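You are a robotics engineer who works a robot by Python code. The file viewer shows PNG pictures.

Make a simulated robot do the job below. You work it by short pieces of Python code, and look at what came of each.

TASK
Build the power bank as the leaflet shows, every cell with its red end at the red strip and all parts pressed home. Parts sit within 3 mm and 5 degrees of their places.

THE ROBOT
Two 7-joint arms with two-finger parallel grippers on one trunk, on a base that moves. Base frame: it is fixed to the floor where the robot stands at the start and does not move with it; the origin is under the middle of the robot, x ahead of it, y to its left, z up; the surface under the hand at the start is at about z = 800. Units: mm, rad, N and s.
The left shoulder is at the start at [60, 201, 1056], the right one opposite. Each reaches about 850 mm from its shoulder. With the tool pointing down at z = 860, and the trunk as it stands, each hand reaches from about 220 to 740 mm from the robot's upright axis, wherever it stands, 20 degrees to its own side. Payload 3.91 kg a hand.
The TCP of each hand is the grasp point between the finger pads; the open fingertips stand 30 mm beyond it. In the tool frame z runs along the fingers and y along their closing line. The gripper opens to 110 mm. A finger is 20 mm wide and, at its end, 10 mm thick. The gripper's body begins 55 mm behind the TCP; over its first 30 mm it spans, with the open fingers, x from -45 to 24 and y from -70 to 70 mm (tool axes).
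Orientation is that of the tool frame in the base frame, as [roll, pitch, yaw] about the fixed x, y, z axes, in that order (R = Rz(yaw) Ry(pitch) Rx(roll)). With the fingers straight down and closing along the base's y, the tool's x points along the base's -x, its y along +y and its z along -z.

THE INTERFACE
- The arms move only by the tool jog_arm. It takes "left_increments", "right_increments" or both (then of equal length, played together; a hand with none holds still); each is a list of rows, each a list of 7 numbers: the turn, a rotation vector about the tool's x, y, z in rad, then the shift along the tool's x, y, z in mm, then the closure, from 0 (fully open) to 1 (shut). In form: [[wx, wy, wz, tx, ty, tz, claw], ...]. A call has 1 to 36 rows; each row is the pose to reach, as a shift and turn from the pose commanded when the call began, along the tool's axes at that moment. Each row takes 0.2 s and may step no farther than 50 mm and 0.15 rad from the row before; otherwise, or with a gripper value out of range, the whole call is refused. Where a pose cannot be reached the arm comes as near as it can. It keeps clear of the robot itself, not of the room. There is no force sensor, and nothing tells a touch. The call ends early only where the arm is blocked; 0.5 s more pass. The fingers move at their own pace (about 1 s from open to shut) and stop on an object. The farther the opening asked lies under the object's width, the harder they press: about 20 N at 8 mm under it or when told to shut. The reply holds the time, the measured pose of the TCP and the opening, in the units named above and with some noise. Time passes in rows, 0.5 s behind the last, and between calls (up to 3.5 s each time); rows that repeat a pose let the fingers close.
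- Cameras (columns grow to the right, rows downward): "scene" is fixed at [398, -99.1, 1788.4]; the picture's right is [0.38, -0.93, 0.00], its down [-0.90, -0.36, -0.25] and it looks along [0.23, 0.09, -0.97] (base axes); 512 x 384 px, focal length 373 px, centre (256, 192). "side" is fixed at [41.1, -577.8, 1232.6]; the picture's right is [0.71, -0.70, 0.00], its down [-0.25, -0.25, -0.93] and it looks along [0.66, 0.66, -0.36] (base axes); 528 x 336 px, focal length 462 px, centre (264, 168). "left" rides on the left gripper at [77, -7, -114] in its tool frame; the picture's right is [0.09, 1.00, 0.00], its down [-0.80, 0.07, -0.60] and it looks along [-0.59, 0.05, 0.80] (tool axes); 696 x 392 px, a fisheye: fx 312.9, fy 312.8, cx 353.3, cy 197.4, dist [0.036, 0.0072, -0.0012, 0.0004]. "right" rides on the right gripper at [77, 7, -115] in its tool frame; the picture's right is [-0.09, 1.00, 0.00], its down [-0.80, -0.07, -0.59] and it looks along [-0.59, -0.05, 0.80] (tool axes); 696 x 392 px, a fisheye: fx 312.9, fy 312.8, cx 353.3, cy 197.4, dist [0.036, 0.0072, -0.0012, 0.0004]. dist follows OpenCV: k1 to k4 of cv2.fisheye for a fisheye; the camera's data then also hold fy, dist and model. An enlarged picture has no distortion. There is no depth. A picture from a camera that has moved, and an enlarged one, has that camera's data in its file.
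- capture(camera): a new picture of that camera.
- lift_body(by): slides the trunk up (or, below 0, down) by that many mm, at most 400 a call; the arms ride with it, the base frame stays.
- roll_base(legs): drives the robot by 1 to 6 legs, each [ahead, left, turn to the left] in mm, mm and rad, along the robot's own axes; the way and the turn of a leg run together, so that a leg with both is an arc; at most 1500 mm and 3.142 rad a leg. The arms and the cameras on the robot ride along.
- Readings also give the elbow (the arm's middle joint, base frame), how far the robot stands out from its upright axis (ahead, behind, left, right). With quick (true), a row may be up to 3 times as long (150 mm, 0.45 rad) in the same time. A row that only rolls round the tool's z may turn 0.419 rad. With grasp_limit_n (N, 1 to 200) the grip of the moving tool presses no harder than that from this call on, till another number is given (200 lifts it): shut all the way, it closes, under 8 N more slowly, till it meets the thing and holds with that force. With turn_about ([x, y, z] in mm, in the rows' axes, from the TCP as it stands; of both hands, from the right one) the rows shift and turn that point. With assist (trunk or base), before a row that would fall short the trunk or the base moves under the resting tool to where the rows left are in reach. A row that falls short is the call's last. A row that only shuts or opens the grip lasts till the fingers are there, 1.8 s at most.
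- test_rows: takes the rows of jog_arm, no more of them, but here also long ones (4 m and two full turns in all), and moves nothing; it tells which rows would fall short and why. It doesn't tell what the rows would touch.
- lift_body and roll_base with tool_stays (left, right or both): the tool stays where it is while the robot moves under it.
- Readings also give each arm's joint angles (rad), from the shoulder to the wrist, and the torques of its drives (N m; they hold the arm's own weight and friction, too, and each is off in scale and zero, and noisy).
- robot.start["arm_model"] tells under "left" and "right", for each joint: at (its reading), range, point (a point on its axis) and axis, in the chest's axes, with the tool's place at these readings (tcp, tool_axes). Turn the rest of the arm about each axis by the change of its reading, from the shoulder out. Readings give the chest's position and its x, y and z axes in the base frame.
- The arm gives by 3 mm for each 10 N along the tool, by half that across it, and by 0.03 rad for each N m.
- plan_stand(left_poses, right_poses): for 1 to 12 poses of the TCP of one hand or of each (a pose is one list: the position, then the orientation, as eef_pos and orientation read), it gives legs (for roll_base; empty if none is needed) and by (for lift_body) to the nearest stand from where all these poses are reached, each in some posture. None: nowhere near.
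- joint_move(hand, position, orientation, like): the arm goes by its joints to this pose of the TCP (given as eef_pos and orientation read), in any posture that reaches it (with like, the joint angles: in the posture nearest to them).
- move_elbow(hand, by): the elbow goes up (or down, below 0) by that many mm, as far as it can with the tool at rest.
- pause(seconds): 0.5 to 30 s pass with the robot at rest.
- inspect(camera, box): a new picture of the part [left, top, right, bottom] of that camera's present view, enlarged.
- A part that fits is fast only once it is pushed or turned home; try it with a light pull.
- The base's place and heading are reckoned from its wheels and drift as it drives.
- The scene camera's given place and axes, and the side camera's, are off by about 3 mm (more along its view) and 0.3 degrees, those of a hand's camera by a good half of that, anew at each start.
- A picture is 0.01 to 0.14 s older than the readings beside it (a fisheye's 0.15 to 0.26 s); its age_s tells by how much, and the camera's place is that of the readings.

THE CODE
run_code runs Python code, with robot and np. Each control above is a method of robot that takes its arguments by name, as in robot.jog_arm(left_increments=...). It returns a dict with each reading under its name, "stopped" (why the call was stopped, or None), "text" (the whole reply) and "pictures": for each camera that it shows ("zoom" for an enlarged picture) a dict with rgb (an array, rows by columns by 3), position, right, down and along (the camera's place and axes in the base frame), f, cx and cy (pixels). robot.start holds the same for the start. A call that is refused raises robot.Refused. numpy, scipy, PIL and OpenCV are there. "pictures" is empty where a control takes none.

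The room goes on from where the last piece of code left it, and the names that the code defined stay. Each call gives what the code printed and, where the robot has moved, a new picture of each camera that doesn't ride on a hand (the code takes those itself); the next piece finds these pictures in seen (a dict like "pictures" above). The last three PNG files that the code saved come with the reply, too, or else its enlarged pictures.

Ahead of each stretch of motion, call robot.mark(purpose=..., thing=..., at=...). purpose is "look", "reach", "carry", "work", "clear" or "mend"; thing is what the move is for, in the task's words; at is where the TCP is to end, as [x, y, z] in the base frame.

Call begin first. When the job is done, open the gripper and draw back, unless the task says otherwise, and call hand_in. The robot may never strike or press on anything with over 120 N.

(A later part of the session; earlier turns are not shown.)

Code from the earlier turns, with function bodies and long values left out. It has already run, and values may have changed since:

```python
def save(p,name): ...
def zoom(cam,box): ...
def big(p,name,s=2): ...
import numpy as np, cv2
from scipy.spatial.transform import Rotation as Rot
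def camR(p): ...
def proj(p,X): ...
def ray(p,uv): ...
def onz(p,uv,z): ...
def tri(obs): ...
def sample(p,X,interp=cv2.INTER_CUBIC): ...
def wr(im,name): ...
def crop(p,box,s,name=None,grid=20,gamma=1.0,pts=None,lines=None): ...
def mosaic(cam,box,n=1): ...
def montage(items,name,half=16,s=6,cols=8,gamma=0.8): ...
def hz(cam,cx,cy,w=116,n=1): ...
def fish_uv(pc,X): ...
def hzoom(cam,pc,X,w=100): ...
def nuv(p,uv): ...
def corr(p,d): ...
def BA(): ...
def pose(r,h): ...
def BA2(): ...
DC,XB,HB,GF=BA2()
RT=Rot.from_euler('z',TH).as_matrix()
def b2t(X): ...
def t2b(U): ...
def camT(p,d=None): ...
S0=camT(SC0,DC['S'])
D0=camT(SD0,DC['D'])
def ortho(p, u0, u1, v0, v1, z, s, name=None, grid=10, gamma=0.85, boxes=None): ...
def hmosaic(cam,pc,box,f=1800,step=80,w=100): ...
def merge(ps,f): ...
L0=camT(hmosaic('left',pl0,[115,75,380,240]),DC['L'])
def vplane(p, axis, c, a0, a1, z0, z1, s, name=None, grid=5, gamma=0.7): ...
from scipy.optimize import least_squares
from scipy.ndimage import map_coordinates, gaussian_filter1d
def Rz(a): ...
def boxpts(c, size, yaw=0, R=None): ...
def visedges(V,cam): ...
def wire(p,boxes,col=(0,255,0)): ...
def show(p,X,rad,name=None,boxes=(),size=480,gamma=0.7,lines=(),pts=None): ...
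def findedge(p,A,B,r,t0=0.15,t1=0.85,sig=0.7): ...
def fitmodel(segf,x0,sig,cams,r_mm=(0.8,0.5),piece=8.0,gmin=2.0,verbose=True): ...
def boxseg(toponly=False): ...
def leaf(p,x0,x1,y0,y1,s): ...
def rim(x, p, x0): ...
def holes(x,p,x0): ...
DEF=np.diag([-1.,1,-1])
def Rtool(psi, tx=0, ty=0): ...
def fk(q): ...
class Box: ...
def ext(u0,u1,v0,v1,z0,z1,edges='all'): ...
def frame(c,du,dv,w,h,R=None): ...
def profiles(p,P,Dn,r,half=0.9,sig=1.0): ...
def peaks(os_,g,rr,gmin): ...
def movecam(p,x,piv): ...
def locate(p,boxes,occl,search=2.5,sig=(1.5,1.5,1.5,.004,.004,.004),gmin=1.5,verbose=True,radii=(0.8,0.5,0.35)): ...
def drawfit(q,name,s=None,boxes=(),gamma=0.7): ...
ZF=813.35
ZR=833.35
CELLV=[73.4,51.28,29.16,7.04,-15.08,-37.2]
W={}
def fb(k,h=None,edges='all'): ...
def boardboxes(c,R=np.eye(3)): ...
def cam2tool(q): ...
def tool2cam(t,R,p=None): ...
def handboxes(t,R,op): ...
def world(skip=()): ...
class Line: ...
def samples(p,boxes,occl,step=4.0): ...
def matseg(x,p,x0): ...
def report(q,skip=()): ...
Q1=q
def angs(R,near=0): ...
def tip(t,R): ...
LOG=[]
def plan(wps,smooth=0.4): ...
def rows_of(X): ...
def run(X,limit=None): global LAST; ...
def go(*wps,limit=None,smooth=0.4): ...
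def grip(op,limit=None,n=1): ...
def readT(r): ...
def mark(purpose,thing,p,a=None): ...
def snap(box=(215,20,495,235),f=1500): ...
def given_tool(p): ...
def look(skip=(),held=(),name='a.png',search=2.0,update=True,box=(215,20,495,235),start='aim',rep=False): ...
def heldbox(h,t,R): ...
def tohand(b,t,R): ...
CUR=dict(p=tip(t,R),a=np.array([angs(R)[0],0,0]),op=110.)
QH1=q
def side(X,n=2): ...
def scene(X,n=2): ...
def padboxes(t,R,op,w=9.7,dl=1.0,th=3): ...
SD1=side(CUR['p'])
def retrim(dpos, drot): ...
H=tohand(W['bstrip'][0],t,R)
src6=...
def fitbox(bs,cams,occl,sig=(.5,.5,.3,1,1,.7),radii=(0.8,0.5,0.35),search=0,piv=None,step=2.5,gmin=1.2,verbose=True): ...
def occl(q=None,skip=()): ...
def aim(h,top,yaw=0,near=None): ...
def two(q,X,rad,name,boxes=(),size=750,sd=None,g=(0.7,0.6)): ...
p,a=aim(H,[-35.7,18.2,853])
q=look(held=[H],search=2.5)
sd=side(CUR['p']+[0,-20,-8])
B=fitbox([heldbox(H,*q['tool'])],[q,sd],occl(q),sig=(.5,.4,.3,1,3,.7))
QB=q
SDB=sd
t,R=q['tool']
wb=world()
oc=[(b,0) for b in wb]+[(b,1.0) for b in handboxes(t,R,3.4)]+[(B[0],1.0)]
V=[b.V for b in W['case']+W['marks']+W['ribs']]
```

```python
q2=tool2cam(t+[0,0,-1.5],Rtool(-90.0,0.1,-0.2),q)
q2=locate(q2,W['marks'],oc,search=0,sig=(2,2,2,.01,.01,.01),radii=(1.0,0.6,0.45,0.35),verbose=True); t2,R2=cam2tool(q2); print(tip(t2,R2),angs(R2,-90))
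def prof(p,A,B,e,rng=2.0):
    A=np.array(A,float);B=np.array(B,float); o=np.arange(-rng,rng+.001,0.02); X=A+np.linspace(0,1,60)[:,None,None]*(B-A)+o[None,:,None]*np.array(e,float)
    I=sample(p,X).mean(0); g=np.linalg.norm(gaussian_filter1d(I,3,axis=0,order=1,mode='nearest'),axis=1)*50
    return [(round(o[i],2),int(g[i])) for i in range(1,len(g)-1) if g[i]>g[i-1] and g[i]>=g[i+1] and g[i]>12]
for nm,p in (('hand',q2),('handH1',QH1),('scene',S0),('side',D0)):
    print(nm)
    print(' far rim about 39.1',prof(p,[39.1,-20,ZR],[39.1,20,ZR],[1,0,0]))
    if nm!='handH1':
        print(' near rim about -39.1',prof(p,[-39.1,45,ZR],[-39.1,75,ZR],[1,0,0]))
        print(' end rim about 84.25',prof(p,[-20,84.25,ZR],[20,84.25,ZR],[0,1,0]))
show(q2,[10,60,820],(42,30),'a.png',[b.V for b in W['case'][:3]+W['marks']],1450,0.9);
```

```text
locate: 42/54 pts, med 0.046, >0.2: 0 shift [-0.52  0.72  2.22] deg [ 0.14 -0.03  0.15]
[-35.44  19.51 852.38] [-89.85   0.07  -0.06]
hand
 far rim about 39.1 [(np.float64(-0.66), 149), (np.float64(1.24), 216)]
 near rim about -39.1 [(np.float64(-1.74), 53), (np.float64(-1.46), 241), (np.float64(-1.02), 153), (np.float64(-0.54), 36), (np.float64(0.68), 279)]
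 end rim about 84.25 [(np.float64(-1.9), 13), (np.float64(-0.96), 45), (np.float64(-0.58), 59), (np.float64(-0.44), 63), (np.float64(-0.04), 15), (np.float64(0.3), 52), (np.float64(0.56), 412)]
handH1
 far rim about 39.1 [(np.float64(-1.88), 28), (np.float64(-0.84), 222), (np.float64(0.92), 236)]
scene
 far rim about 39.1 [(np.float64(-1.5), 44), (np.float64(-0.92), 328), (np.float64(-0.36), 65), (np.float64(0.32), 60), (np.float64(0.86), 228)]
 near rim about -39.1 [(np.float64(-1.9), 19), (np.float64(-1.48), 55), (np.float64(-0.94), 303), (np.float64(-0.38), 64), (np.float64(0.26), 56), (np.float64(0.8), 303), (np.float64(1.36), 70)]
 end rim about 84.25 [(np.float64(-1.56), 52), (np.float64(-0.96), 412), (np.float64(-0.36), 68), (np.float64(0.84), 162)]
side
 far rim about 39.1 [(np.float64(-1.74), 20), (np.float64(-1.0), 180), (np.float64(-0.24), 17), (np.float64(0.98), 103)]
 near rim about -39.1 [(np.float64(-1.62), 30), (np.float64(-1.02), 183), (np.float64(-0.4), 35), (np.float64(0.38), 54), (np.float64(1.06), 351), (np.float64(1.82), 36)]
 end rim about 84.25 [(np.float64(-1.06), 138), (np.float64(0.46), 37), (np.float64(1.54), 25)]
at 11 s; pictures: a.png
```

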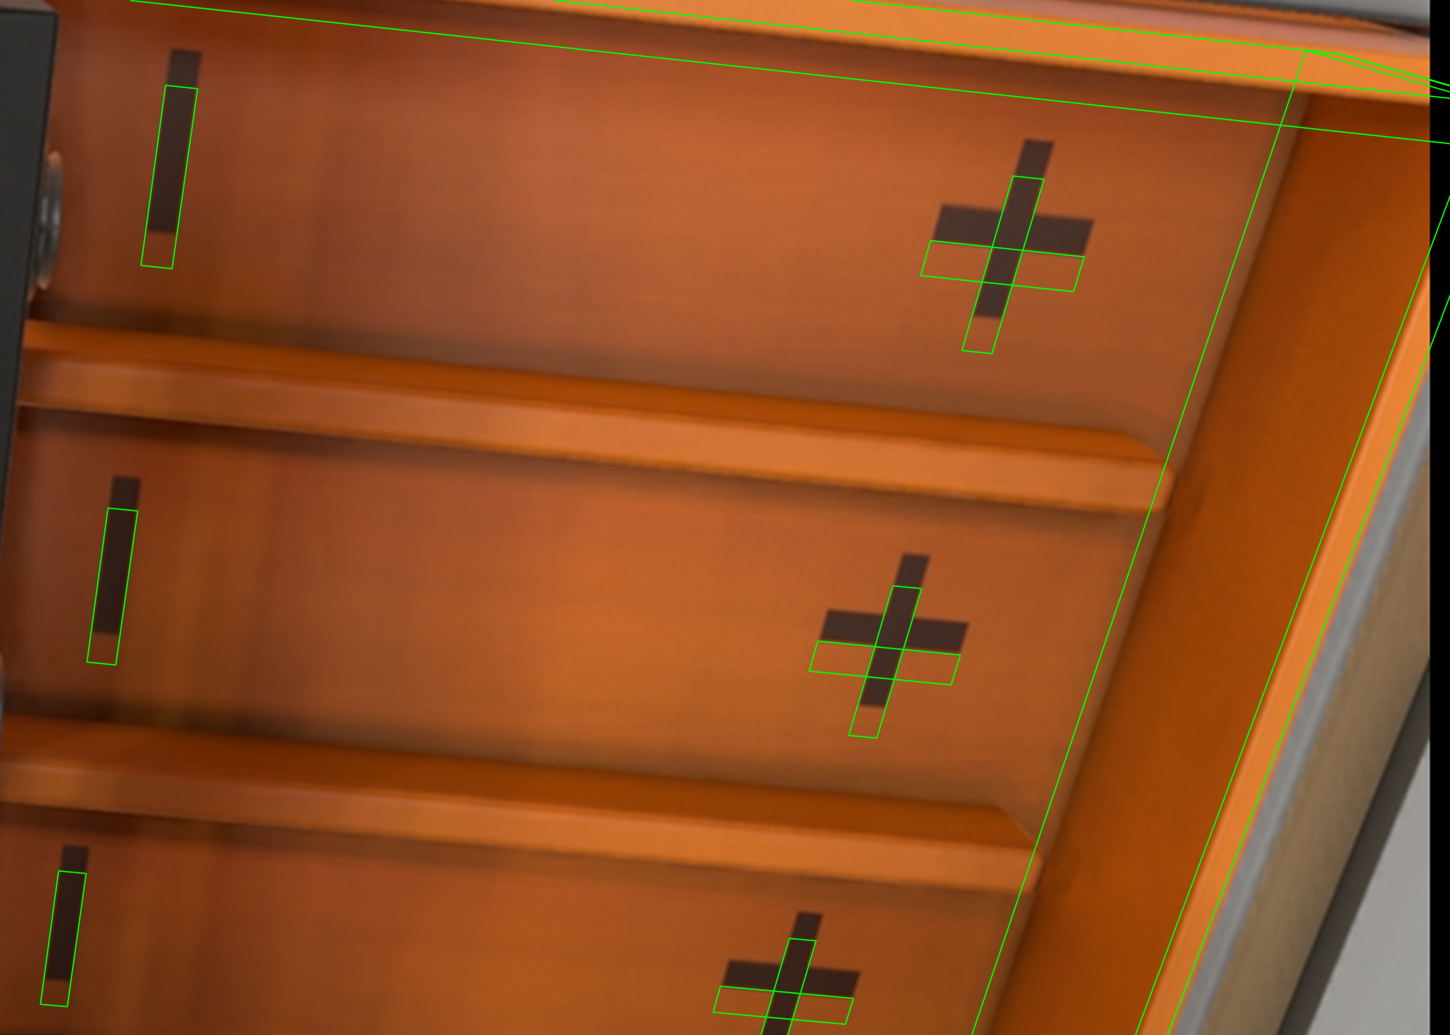

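```python
def markfit(p,c,plus,occ):
    # template fit of one mark in the floor plane; gives its centre's pixel place
    o=np.arange(-7,7.001,0.1); uu,vv=np.meshgrid(o,o,indexing='ij'); X=np.stack([c[0]+uu,c[1]+vv,np.full_like(uu,c[2])],-1)
    uv=proj(p,X); H_,W_=p['rgb'].shape[:2]
    if uv.min()<3 or uv[...,0].max()>W_-3 or uv[...,1].max()>H_-3: return None
    I=sample(p,X)[...,0]; vis=np.ones(uu.size,bool)
    for b,g in occ:
        if b.size[2]>0 and np.linalg.norm(b.c[:2]-c[:2])<np.linalg.norm(b.size)/2+90: vis&=~b.hit(p['position'],X.reshape(-1,3),g+0.4,0.6)
    vis=vis.reshape(uu.shape)&(np.abs(uu)<(6.5 if plus else 3))&(I>0)
    if not vis[70,70] or vis.sum()<(0.45*130*140 if plus else 0.55*60*140): return None
    from scipy.special import erf
    def f(x):
        bx=lambda d,h:0.5*(erf((d+h)/x[4])-erf((d-h)/x[4])); du=uu[vis]-x[0]; dv=vv[vis]-x[1]
        m=bx(du,x[2])*bx(dv,x[3])
        if plus: m2=bx(du,x[3])*bx(dv,x[2]); m=m+m2-m*m2
        A=np.stack([1-m,(1-m)*du,(1-m)*dv,(1-m)*du*du,(1-m)*dv*dv,m],1); y=I[vis]; return A@np.linalg.lstsq(A,y,rcond=None)[0]-y
    s=least_squares(f,[0,0,0.85,4.5,0.4],bounds=([-3,-3,.5,4,.05],[3,3,1.2,5,1.5]),loss='soft_l1',f_scale=5); return s.x
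MK=[(24.1,v,True) for v in CELLV]+[(-24.1,v,False) for v in CELLV]
MO={}
for nm,p,oc_ in (('S0',S0,[]),('L0',L0,handboxes(b2t(HB['L'][0]),RT.T@HB['L'][1],110)),('Q1',Q1,[]),('QH1',QH1,handboxes(*cam2tool(QH1),20)),('QB',QB,handboxes(*QB['tool'],3.4))):
    occ=[(b,0) for b in W['case']+W['ribs']]+[(b,1) for b in oc_]
    print(nm)
    for i,(u,v,pl) in enumerate(MK):
        x=markfit(p,np.array([u,v,ZF+.1]),pl,occ)
        if x is not None: MO[(nm,i)]=proj(p,[u+x[0],v+x[1],ZF+.1]); print('  ',i,x)
```

```text
S0
   0 [-0.12 -0.04  0.9   4.46  0.27]
   1 [-0.11  0.07  0.91  4.48  0.29]
   2 [-0.09 -0.02  0.89  4.42  0.27]
   3 [-0.09 -0.07  0.91  4.5   0.28]
   4 [-0.09 -0.07  0.87  4.44  0.29]
   5 [-0.08 -0.07  0.91  4.47  0.29]
   6 [-0.04 -0.02  0.83  4.59  0.25]
   7 [-0.02  0.04  0.81  4.53  0.24]
   8 [-0.01 -0.01  0.84  4.54  0.25]
   9 [-0.01 -0.07  0.88  4.54  0.26]
   10 [ 0.   -0.09  0.9   4.45  0.24]
   11 [ 0.01 -0.08  0.89  4.53  0.24]
L0
   0 [-0.25  0.34  0.86  4.44  0.45]
   1 [-0.26  0.41  0.86  4.43  0.46]
   2 [-0.27  0.3   0.86  4.45  0.45]
   3 [0.49 0.1  1.2  5.   0.58]
   4 [ 2.7  -2.    1.2   4.    0.48]
   5 [-3.   -2.62  1.2   5.    1.5 ]
   6 [-0.17  0.21  0.8   4.5   0.44]
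   7 [-0.2   0.29  0.8   4.48  0.45]
   8 [-0.21  0.2   0.81  4.48  0.44]
   9 [1.07 1.27 1.2  4.   0.49]
   10 [1.21 0.88 1.2  4.41 0.6 ]
   11 [-0.18  0.66  0.7   5.    0.43]
Q1
   0 [-0.03 -0.05  0.88  4.45  0.36]
   1 [-0.04  0.08  0.86  4.45  0.37]
   2 [-0.06 -0.01  0.88  4.44  0.36]
   3 [-0.08 -0.09  0.88  4.47  0.35]
   4 [-0.08 -0.05  0.85  4.41  0.35]
   5 [-0.08 -0.02  0.89  4.46  0.36]
QH1
   1 [0.04 0.11 0.89 4.48 0.17]
   2 [0.09 0.04 0.89 4.46 0.2 ]
   3 [0.14 0.02 0.88 4.46 0.19]
   4 [0.19 0.09 0.85 4.42 0.2 ]
   5 [0.24 0.16 0.88 4.43 0.21]
QB
   0 [-0.14 -0.    0.89  4.43  0.19]
   1 [-0.17  0.16  0.88  4.44  0.2 ]
   2 [-0.19  0.12  0.89  4.44  0.22]
   3 [-0.2   0.05  0.88  4.48  0.22]
   4 [-0.23  0.02  0.85  4.41  0.22]
   5 [-0.25 -0.05  0.88  4.42  0.24]
   6 [0.19 0.13 0.85 4.51 0.17]
   7 [0.13 0.24 0.85 4.51 0.2 ]
   8 [0.08 0.17 0.84 4.48 0.19]
at 11 s; pictures: none, as the robot has not moved
```

```python
t,R=QB['tool']; PB=[b.V for b in padboxes(t,R,3.4,dl=0.9,th=3.2)]
show(SDB,CUR['p']+[0,-5,0],(26,17),'a.png',PB,1400,0.5)
show(SDB,CUR['p']+[0,-5,0],(26,17),'b.png',[],1400,0.5)
B=fitbox([heldbox(H,t,R)],[QB,SDB],occl(QB),sig=(.5,.6,2,1.5,5,.7),radii=(2,1.2,0.8,0.5,0.35))
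show(SDB,CUR['p']+[0,-10,-8],(62,40),'c.png',[b.V for b in B],1300,0.6);
```

```text
fit n [54, 36] med 0.03 moved [0.15 0.22 1.74 0.29 5.61 0.08] -> top [-35.34  19.26 856.82] rpy [-0.1   5.75 -0.08]
at 11 s; pictures: a.png, b.png, c.png
```

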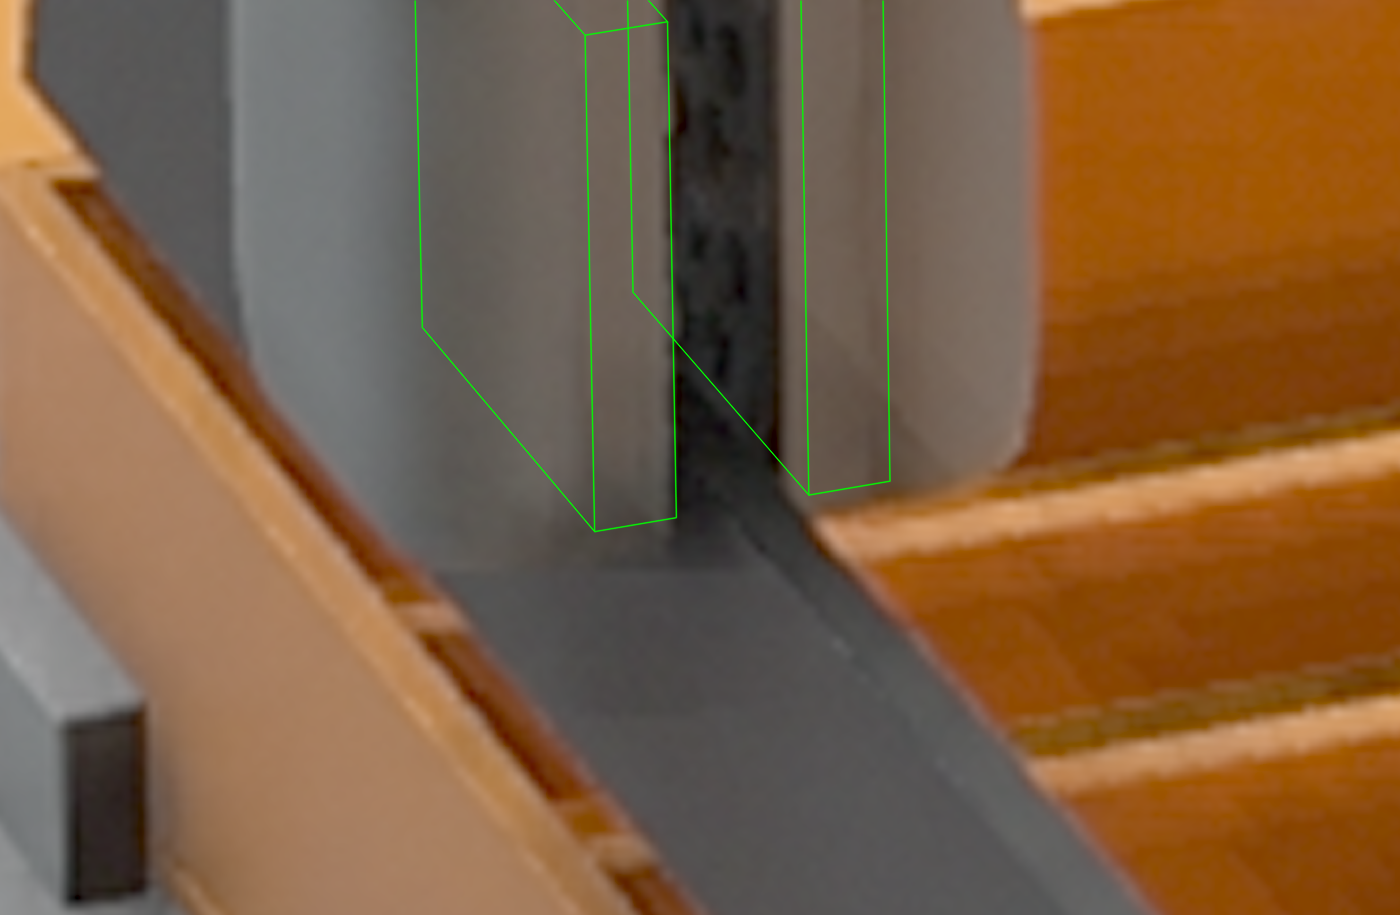

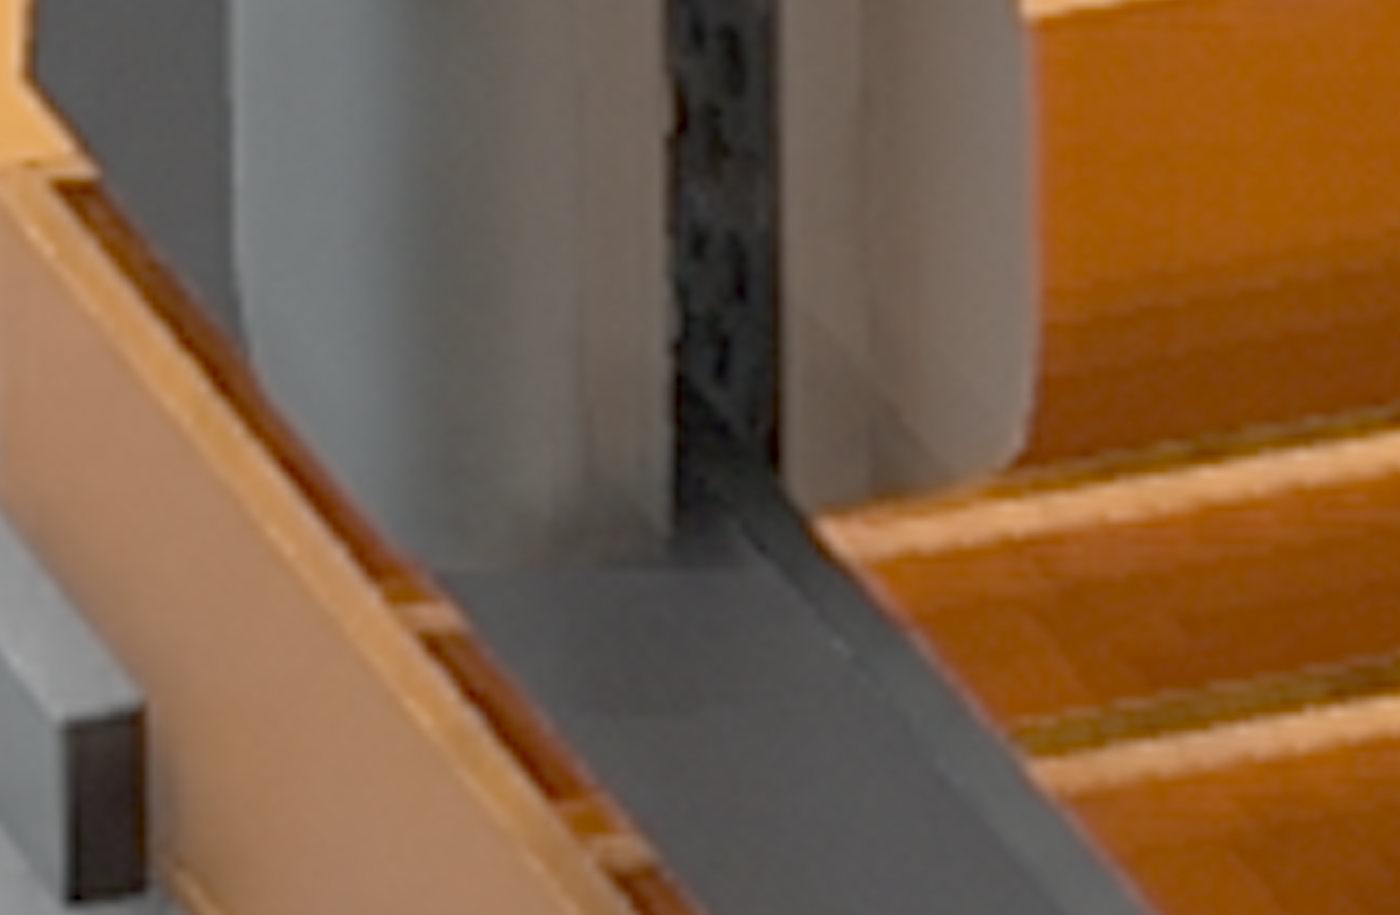

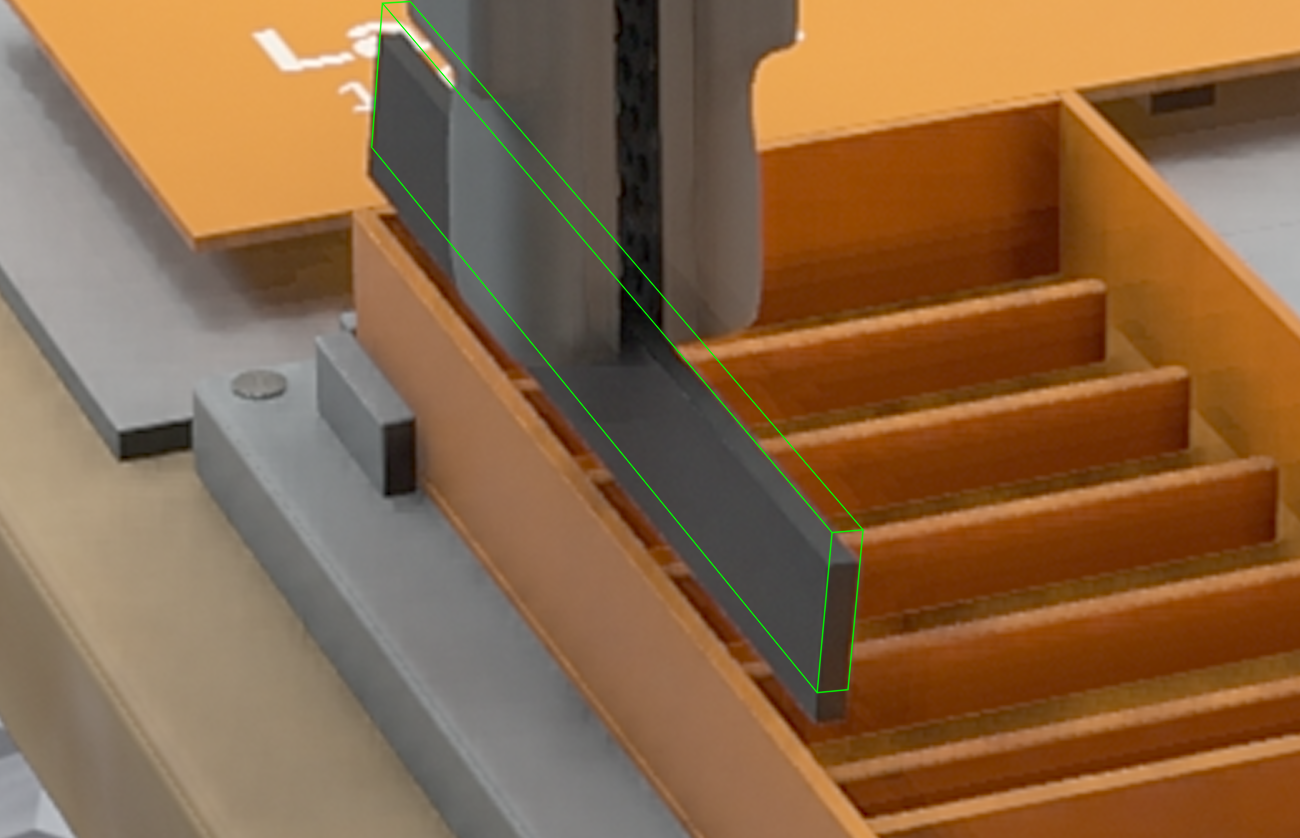

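```python
W['marks']=[b for v,dv in zip(CELLV,(-.04,.07,-.02,-.07,-.07,-.06)) for b in (Box([24.02,v+dv,ZF+.1],[1.76,8.9,0]),Box([24.02,v+dv,ZF+.1],[8.9,1.76,0]),Box([-24.11,v+dv,ZF+.1],[1.7,9,0]))]
p2=snap(); print(p2['age_s'],p2['position'],QB['age_s'])
a=cv2.cvtColor(QB['rgb'],cv2.COLOR_RGB2GRAY); b=cv2.cvtColor(p2['rgb'],cv2.COLOR_RGB2GRAY)
for (x,y) in ((1430,210),(1250,770),(990,170),(800,720),(350,110)):
    w=cv2.createHanningWindow((128,128),cv2.CV_32F); print((x,y),cv2.phaseCorrelate(a[y-64:y+64,x-64:x+64].copy(),b[y-64:y+64,x-64:x+64].copy(),w))
sd2=side(CUR['p']+[0,-20,-8])
a=cv2.cvtColor(SDB['rgb'],cv2.COLOR_RGB2GRAY); b=cv2.cvtColor(sd2['rgb'],cv2.COLOR_RGB2GRAY); x,y=proj(SDB,CUR['p']+[0,0,10]).astype(int); w=cv2.createHanningWindow((96,96),cv2.CV_32F)
print(SDB['cx'],sd2['cx'],SDB['cy'],sd2['cy'],cv2.phaseCorrelate(a[y-48:y+48,x-48:x+48].copy(),b[y-48:y+48,x-48:x+48].copy(),w))
```

```text
0.199 [595.2  93.2 994. ] 0.199
(1430, 210) ((-0.08101849830207186, 0.023464120738978522), 1.0889931048150174)
(1250, 770) ((0.02513136711325359, 0.05580601093760862), 0.9671979215927422)
(990, 170) ((-0.009984629957202174, -0.03896041321718258), 0.9458720833063126)
(800, 720) ((0.009057478862260382, 0.043248122119067034), 0.9771355919074267)
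(350, 110) ((0.01656011411137115, -0.05471259071168788), 0.9582264418713748)
366.0 366.0 -108.0 -108.0 ((0.025957787041981817, -0.015861824199532748), 0.9532918237770597)
at 11 s; pictures: 326_zoom.png, 327_zoom.png, 328_zoom.png
```

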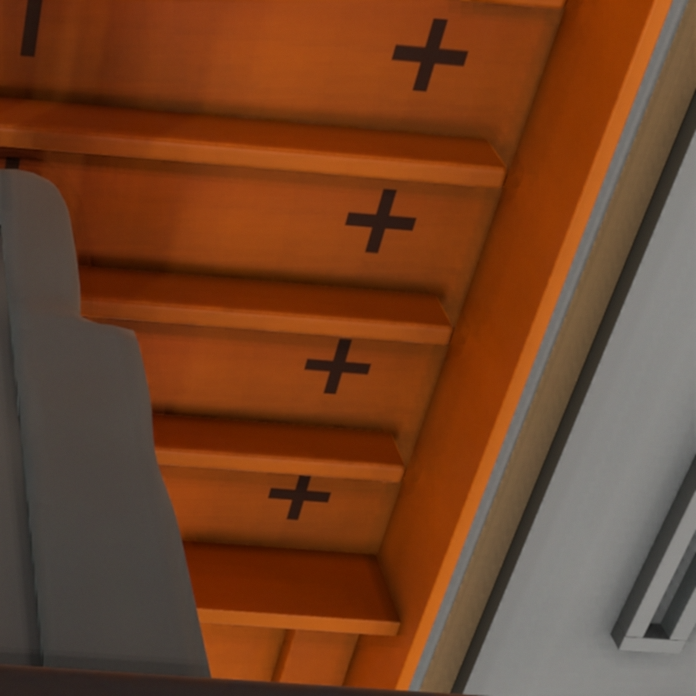

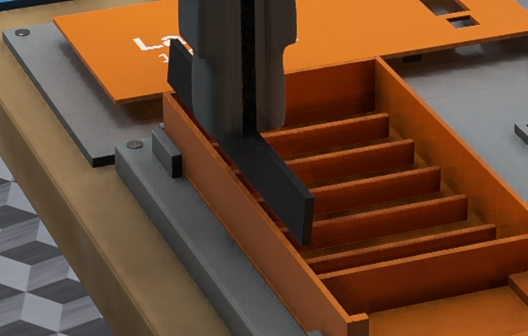

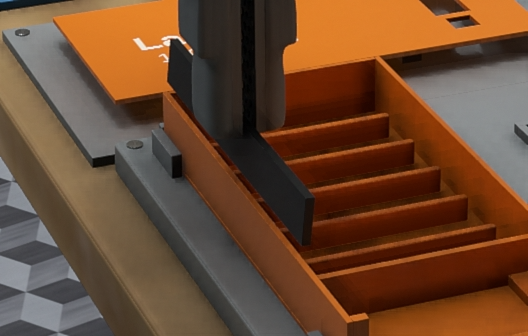

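```python
_plan=plan
def plan(wps,smooth=0.4,tail=True):
    X=_plan(wps,smooth)
    if tail and len(X)>1 and np.linalg.norm(X[-1][:3]-X[-2][:3])>0.3: X=np.vstack([X,X[-1]])
    return X
def go(*wps,limit=None,smooth=0.4,tail=True): return run(plan(list(wps),smooth,tail),limit)
t,R=QB['tool']; Bh=fitbox([heldbox(H,t,R)],[QB],occl(QB),sig=(.5,.4,.05,.3,6,.7)); H=tohand(Bh[0],t,R); print(H.c,Rot.from_matrix(H.R@DEF@Rz(90)).as_rotvec(degrees=True))
CUR['p']=np.array([-35.3,17.9,850.6]); CUR['a']=np.array([-90.05,0.2,-0.4])
p,a=aim(H,[-35.4,18.2,846]); print(p,a)
mark('carry','black strip',p,a)
go(dict(p=p+[0.3,0,5],a=a,t=0.4),dict(p=p,v=25))
q=look(held=[H],search=2.0)
sd=side(CUR['p']+[0,-20,-8]); B=fitbox([heldbox(H,*q['tool'])],[q,sd],occl(q),sig=(.5,.4,.6,.6,3,.7),radii=(0.7,0.5,0.35))
show(sd,CUR['p']+[0,-10,-8],(62,40),'b.png',[b.V for b in B]+[b.V for b in padboxes(*q['tool'],3.4,dl=0.9,th=3.2)],1300,0.6); show(q,CUR['p']+[0,35,-8],(25,40),'c.png',[b.V for b in B],650,0.6);
```

```text
fit n [48] med 0.03 moved [ 0.25  0.02  0.   -0.03  5.71  0.06] -> top [-35.24  19.06 855.08] rpy [-0.42  5.85 -0.11]
[ 0.84  0.02 26.76] [ 5.61  0.2  -0.06]
[-35.1   17.34 842.78] [-90.07  -5.61  -0.2 ]
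7 rows, t=12.2 stopped: None | aim [-35.1   17.34 842.78] [-90.07  -5.61  -0.2 ] | read [-34.03  15.87 841.75] [-90.13  -5.65   0.34] open 3.4 chest z 1055.9 torq [-2.89, -9.54, 1.09, -3.09, 0.06, -0.01, -0.01]
locate: 120/122 pts, med 0.041, >0.2: 10 shift [ 0.02  0.01 -0.01] deg [-0.  0.  0.]
seen tip [-35.95  17.46 842.2 ] ang [-90.24  -5.49  -0.09] | minus aim [-0.84  0.11 -0.58] [-0.17  0.12  0.11] | minus given [-0.87  2.75  0.55] [ 0.09  0.25 -0.52]
fit n [38, 34] med 0.05 moved [ 0.21 -0.09 -1.37 -0.15  0.67 -0.05] -> top [-36.03  18.22 844.06] rpy [-0.04  0.79 -0.22]
at 12 s; pictures: scene, side, a.png, b.png, c.png
```

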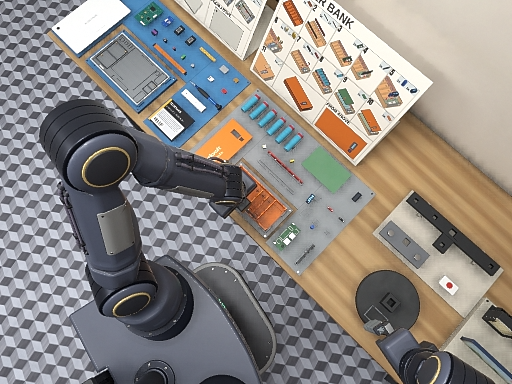

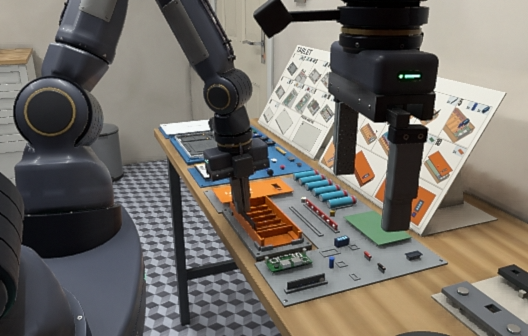

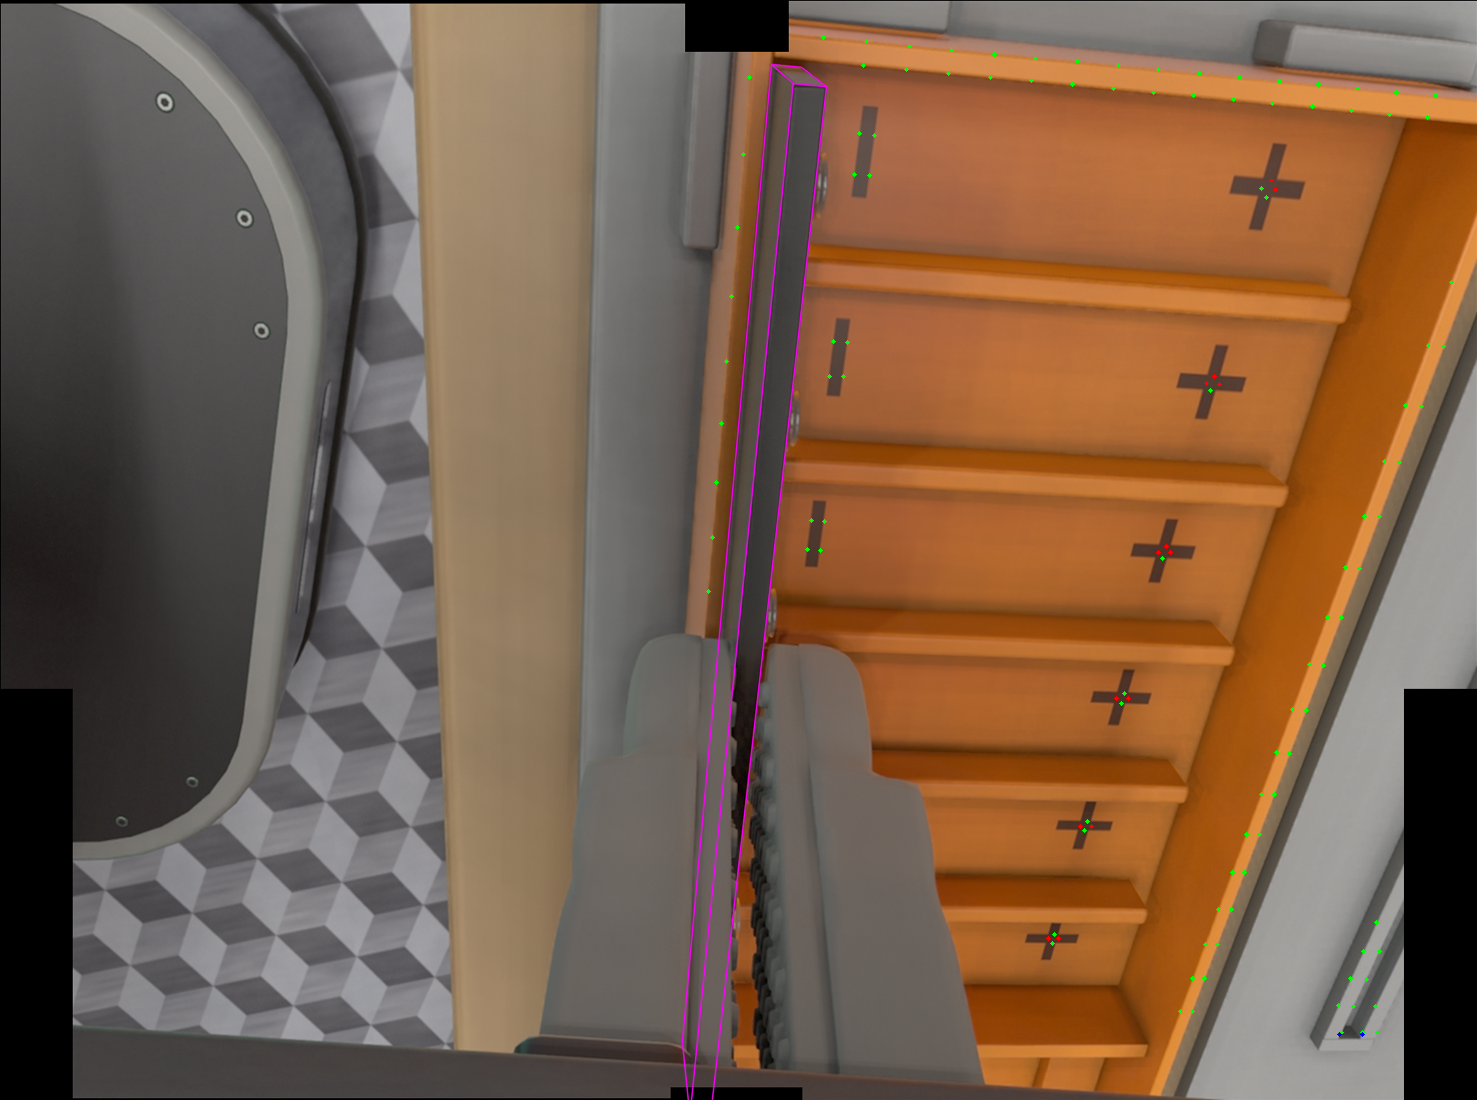

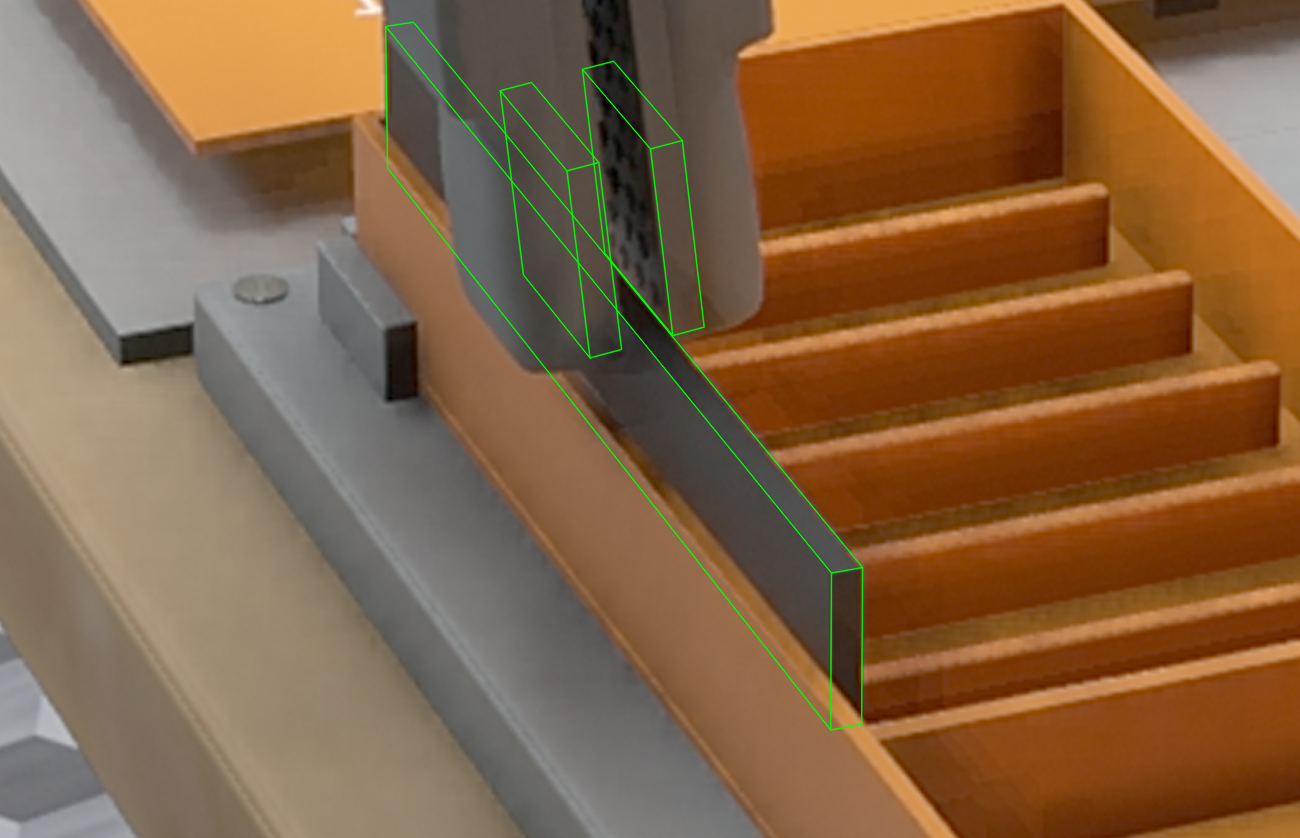

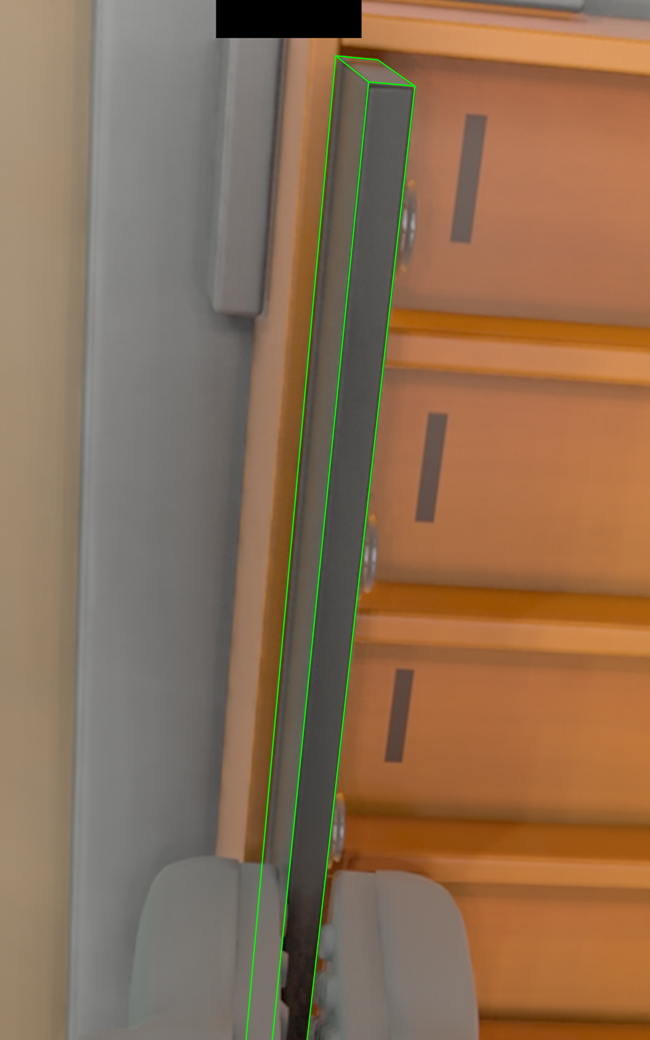

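```python
QC=q; SDC=sd
pos,Rc=LOG[2]['vis']; qq=dict(position=pos,right=Rc[0],down=Rc[1],along=Rc[2]); tg,Rg=cam2tool(qq); c=tip(tg,Rg); print(c)
k=600/32/(D0['f']/((c-D0['position'])@camR(D0)[2]))
for y in (2.6,-2.6): print((proj(D0,tg+Rg@[-9.7,y,30])-proj(D0,c))*k+[600,375])
t,R=QC['tool']; PB=[b.V for b in padboxes(t,R,3.4,dl=0.9,th=3.2)]
show(SDC,CUR['p']+[0,-5,0],(26,17),'a.png',PB,1400,0.5)
t1,R1=cam2tool(QH1); show(SD1,tip(t1,R1)+[0,-5,0],(26,17),'b.png',[b.V for b in padboxes(t1,R1,20.3,dl=0.9,th=3.2)],1400,0.5)
show(SDC,[0,0,825],(75,50),'c.png',[b.V for b in W['case']],1500,0.7);
```

```text
[ 90.63  -0.84 815.37]
[727.63 442.75]
[639.86 459.66]
at 12 s; pictures: a.png, b.png, c.png
```

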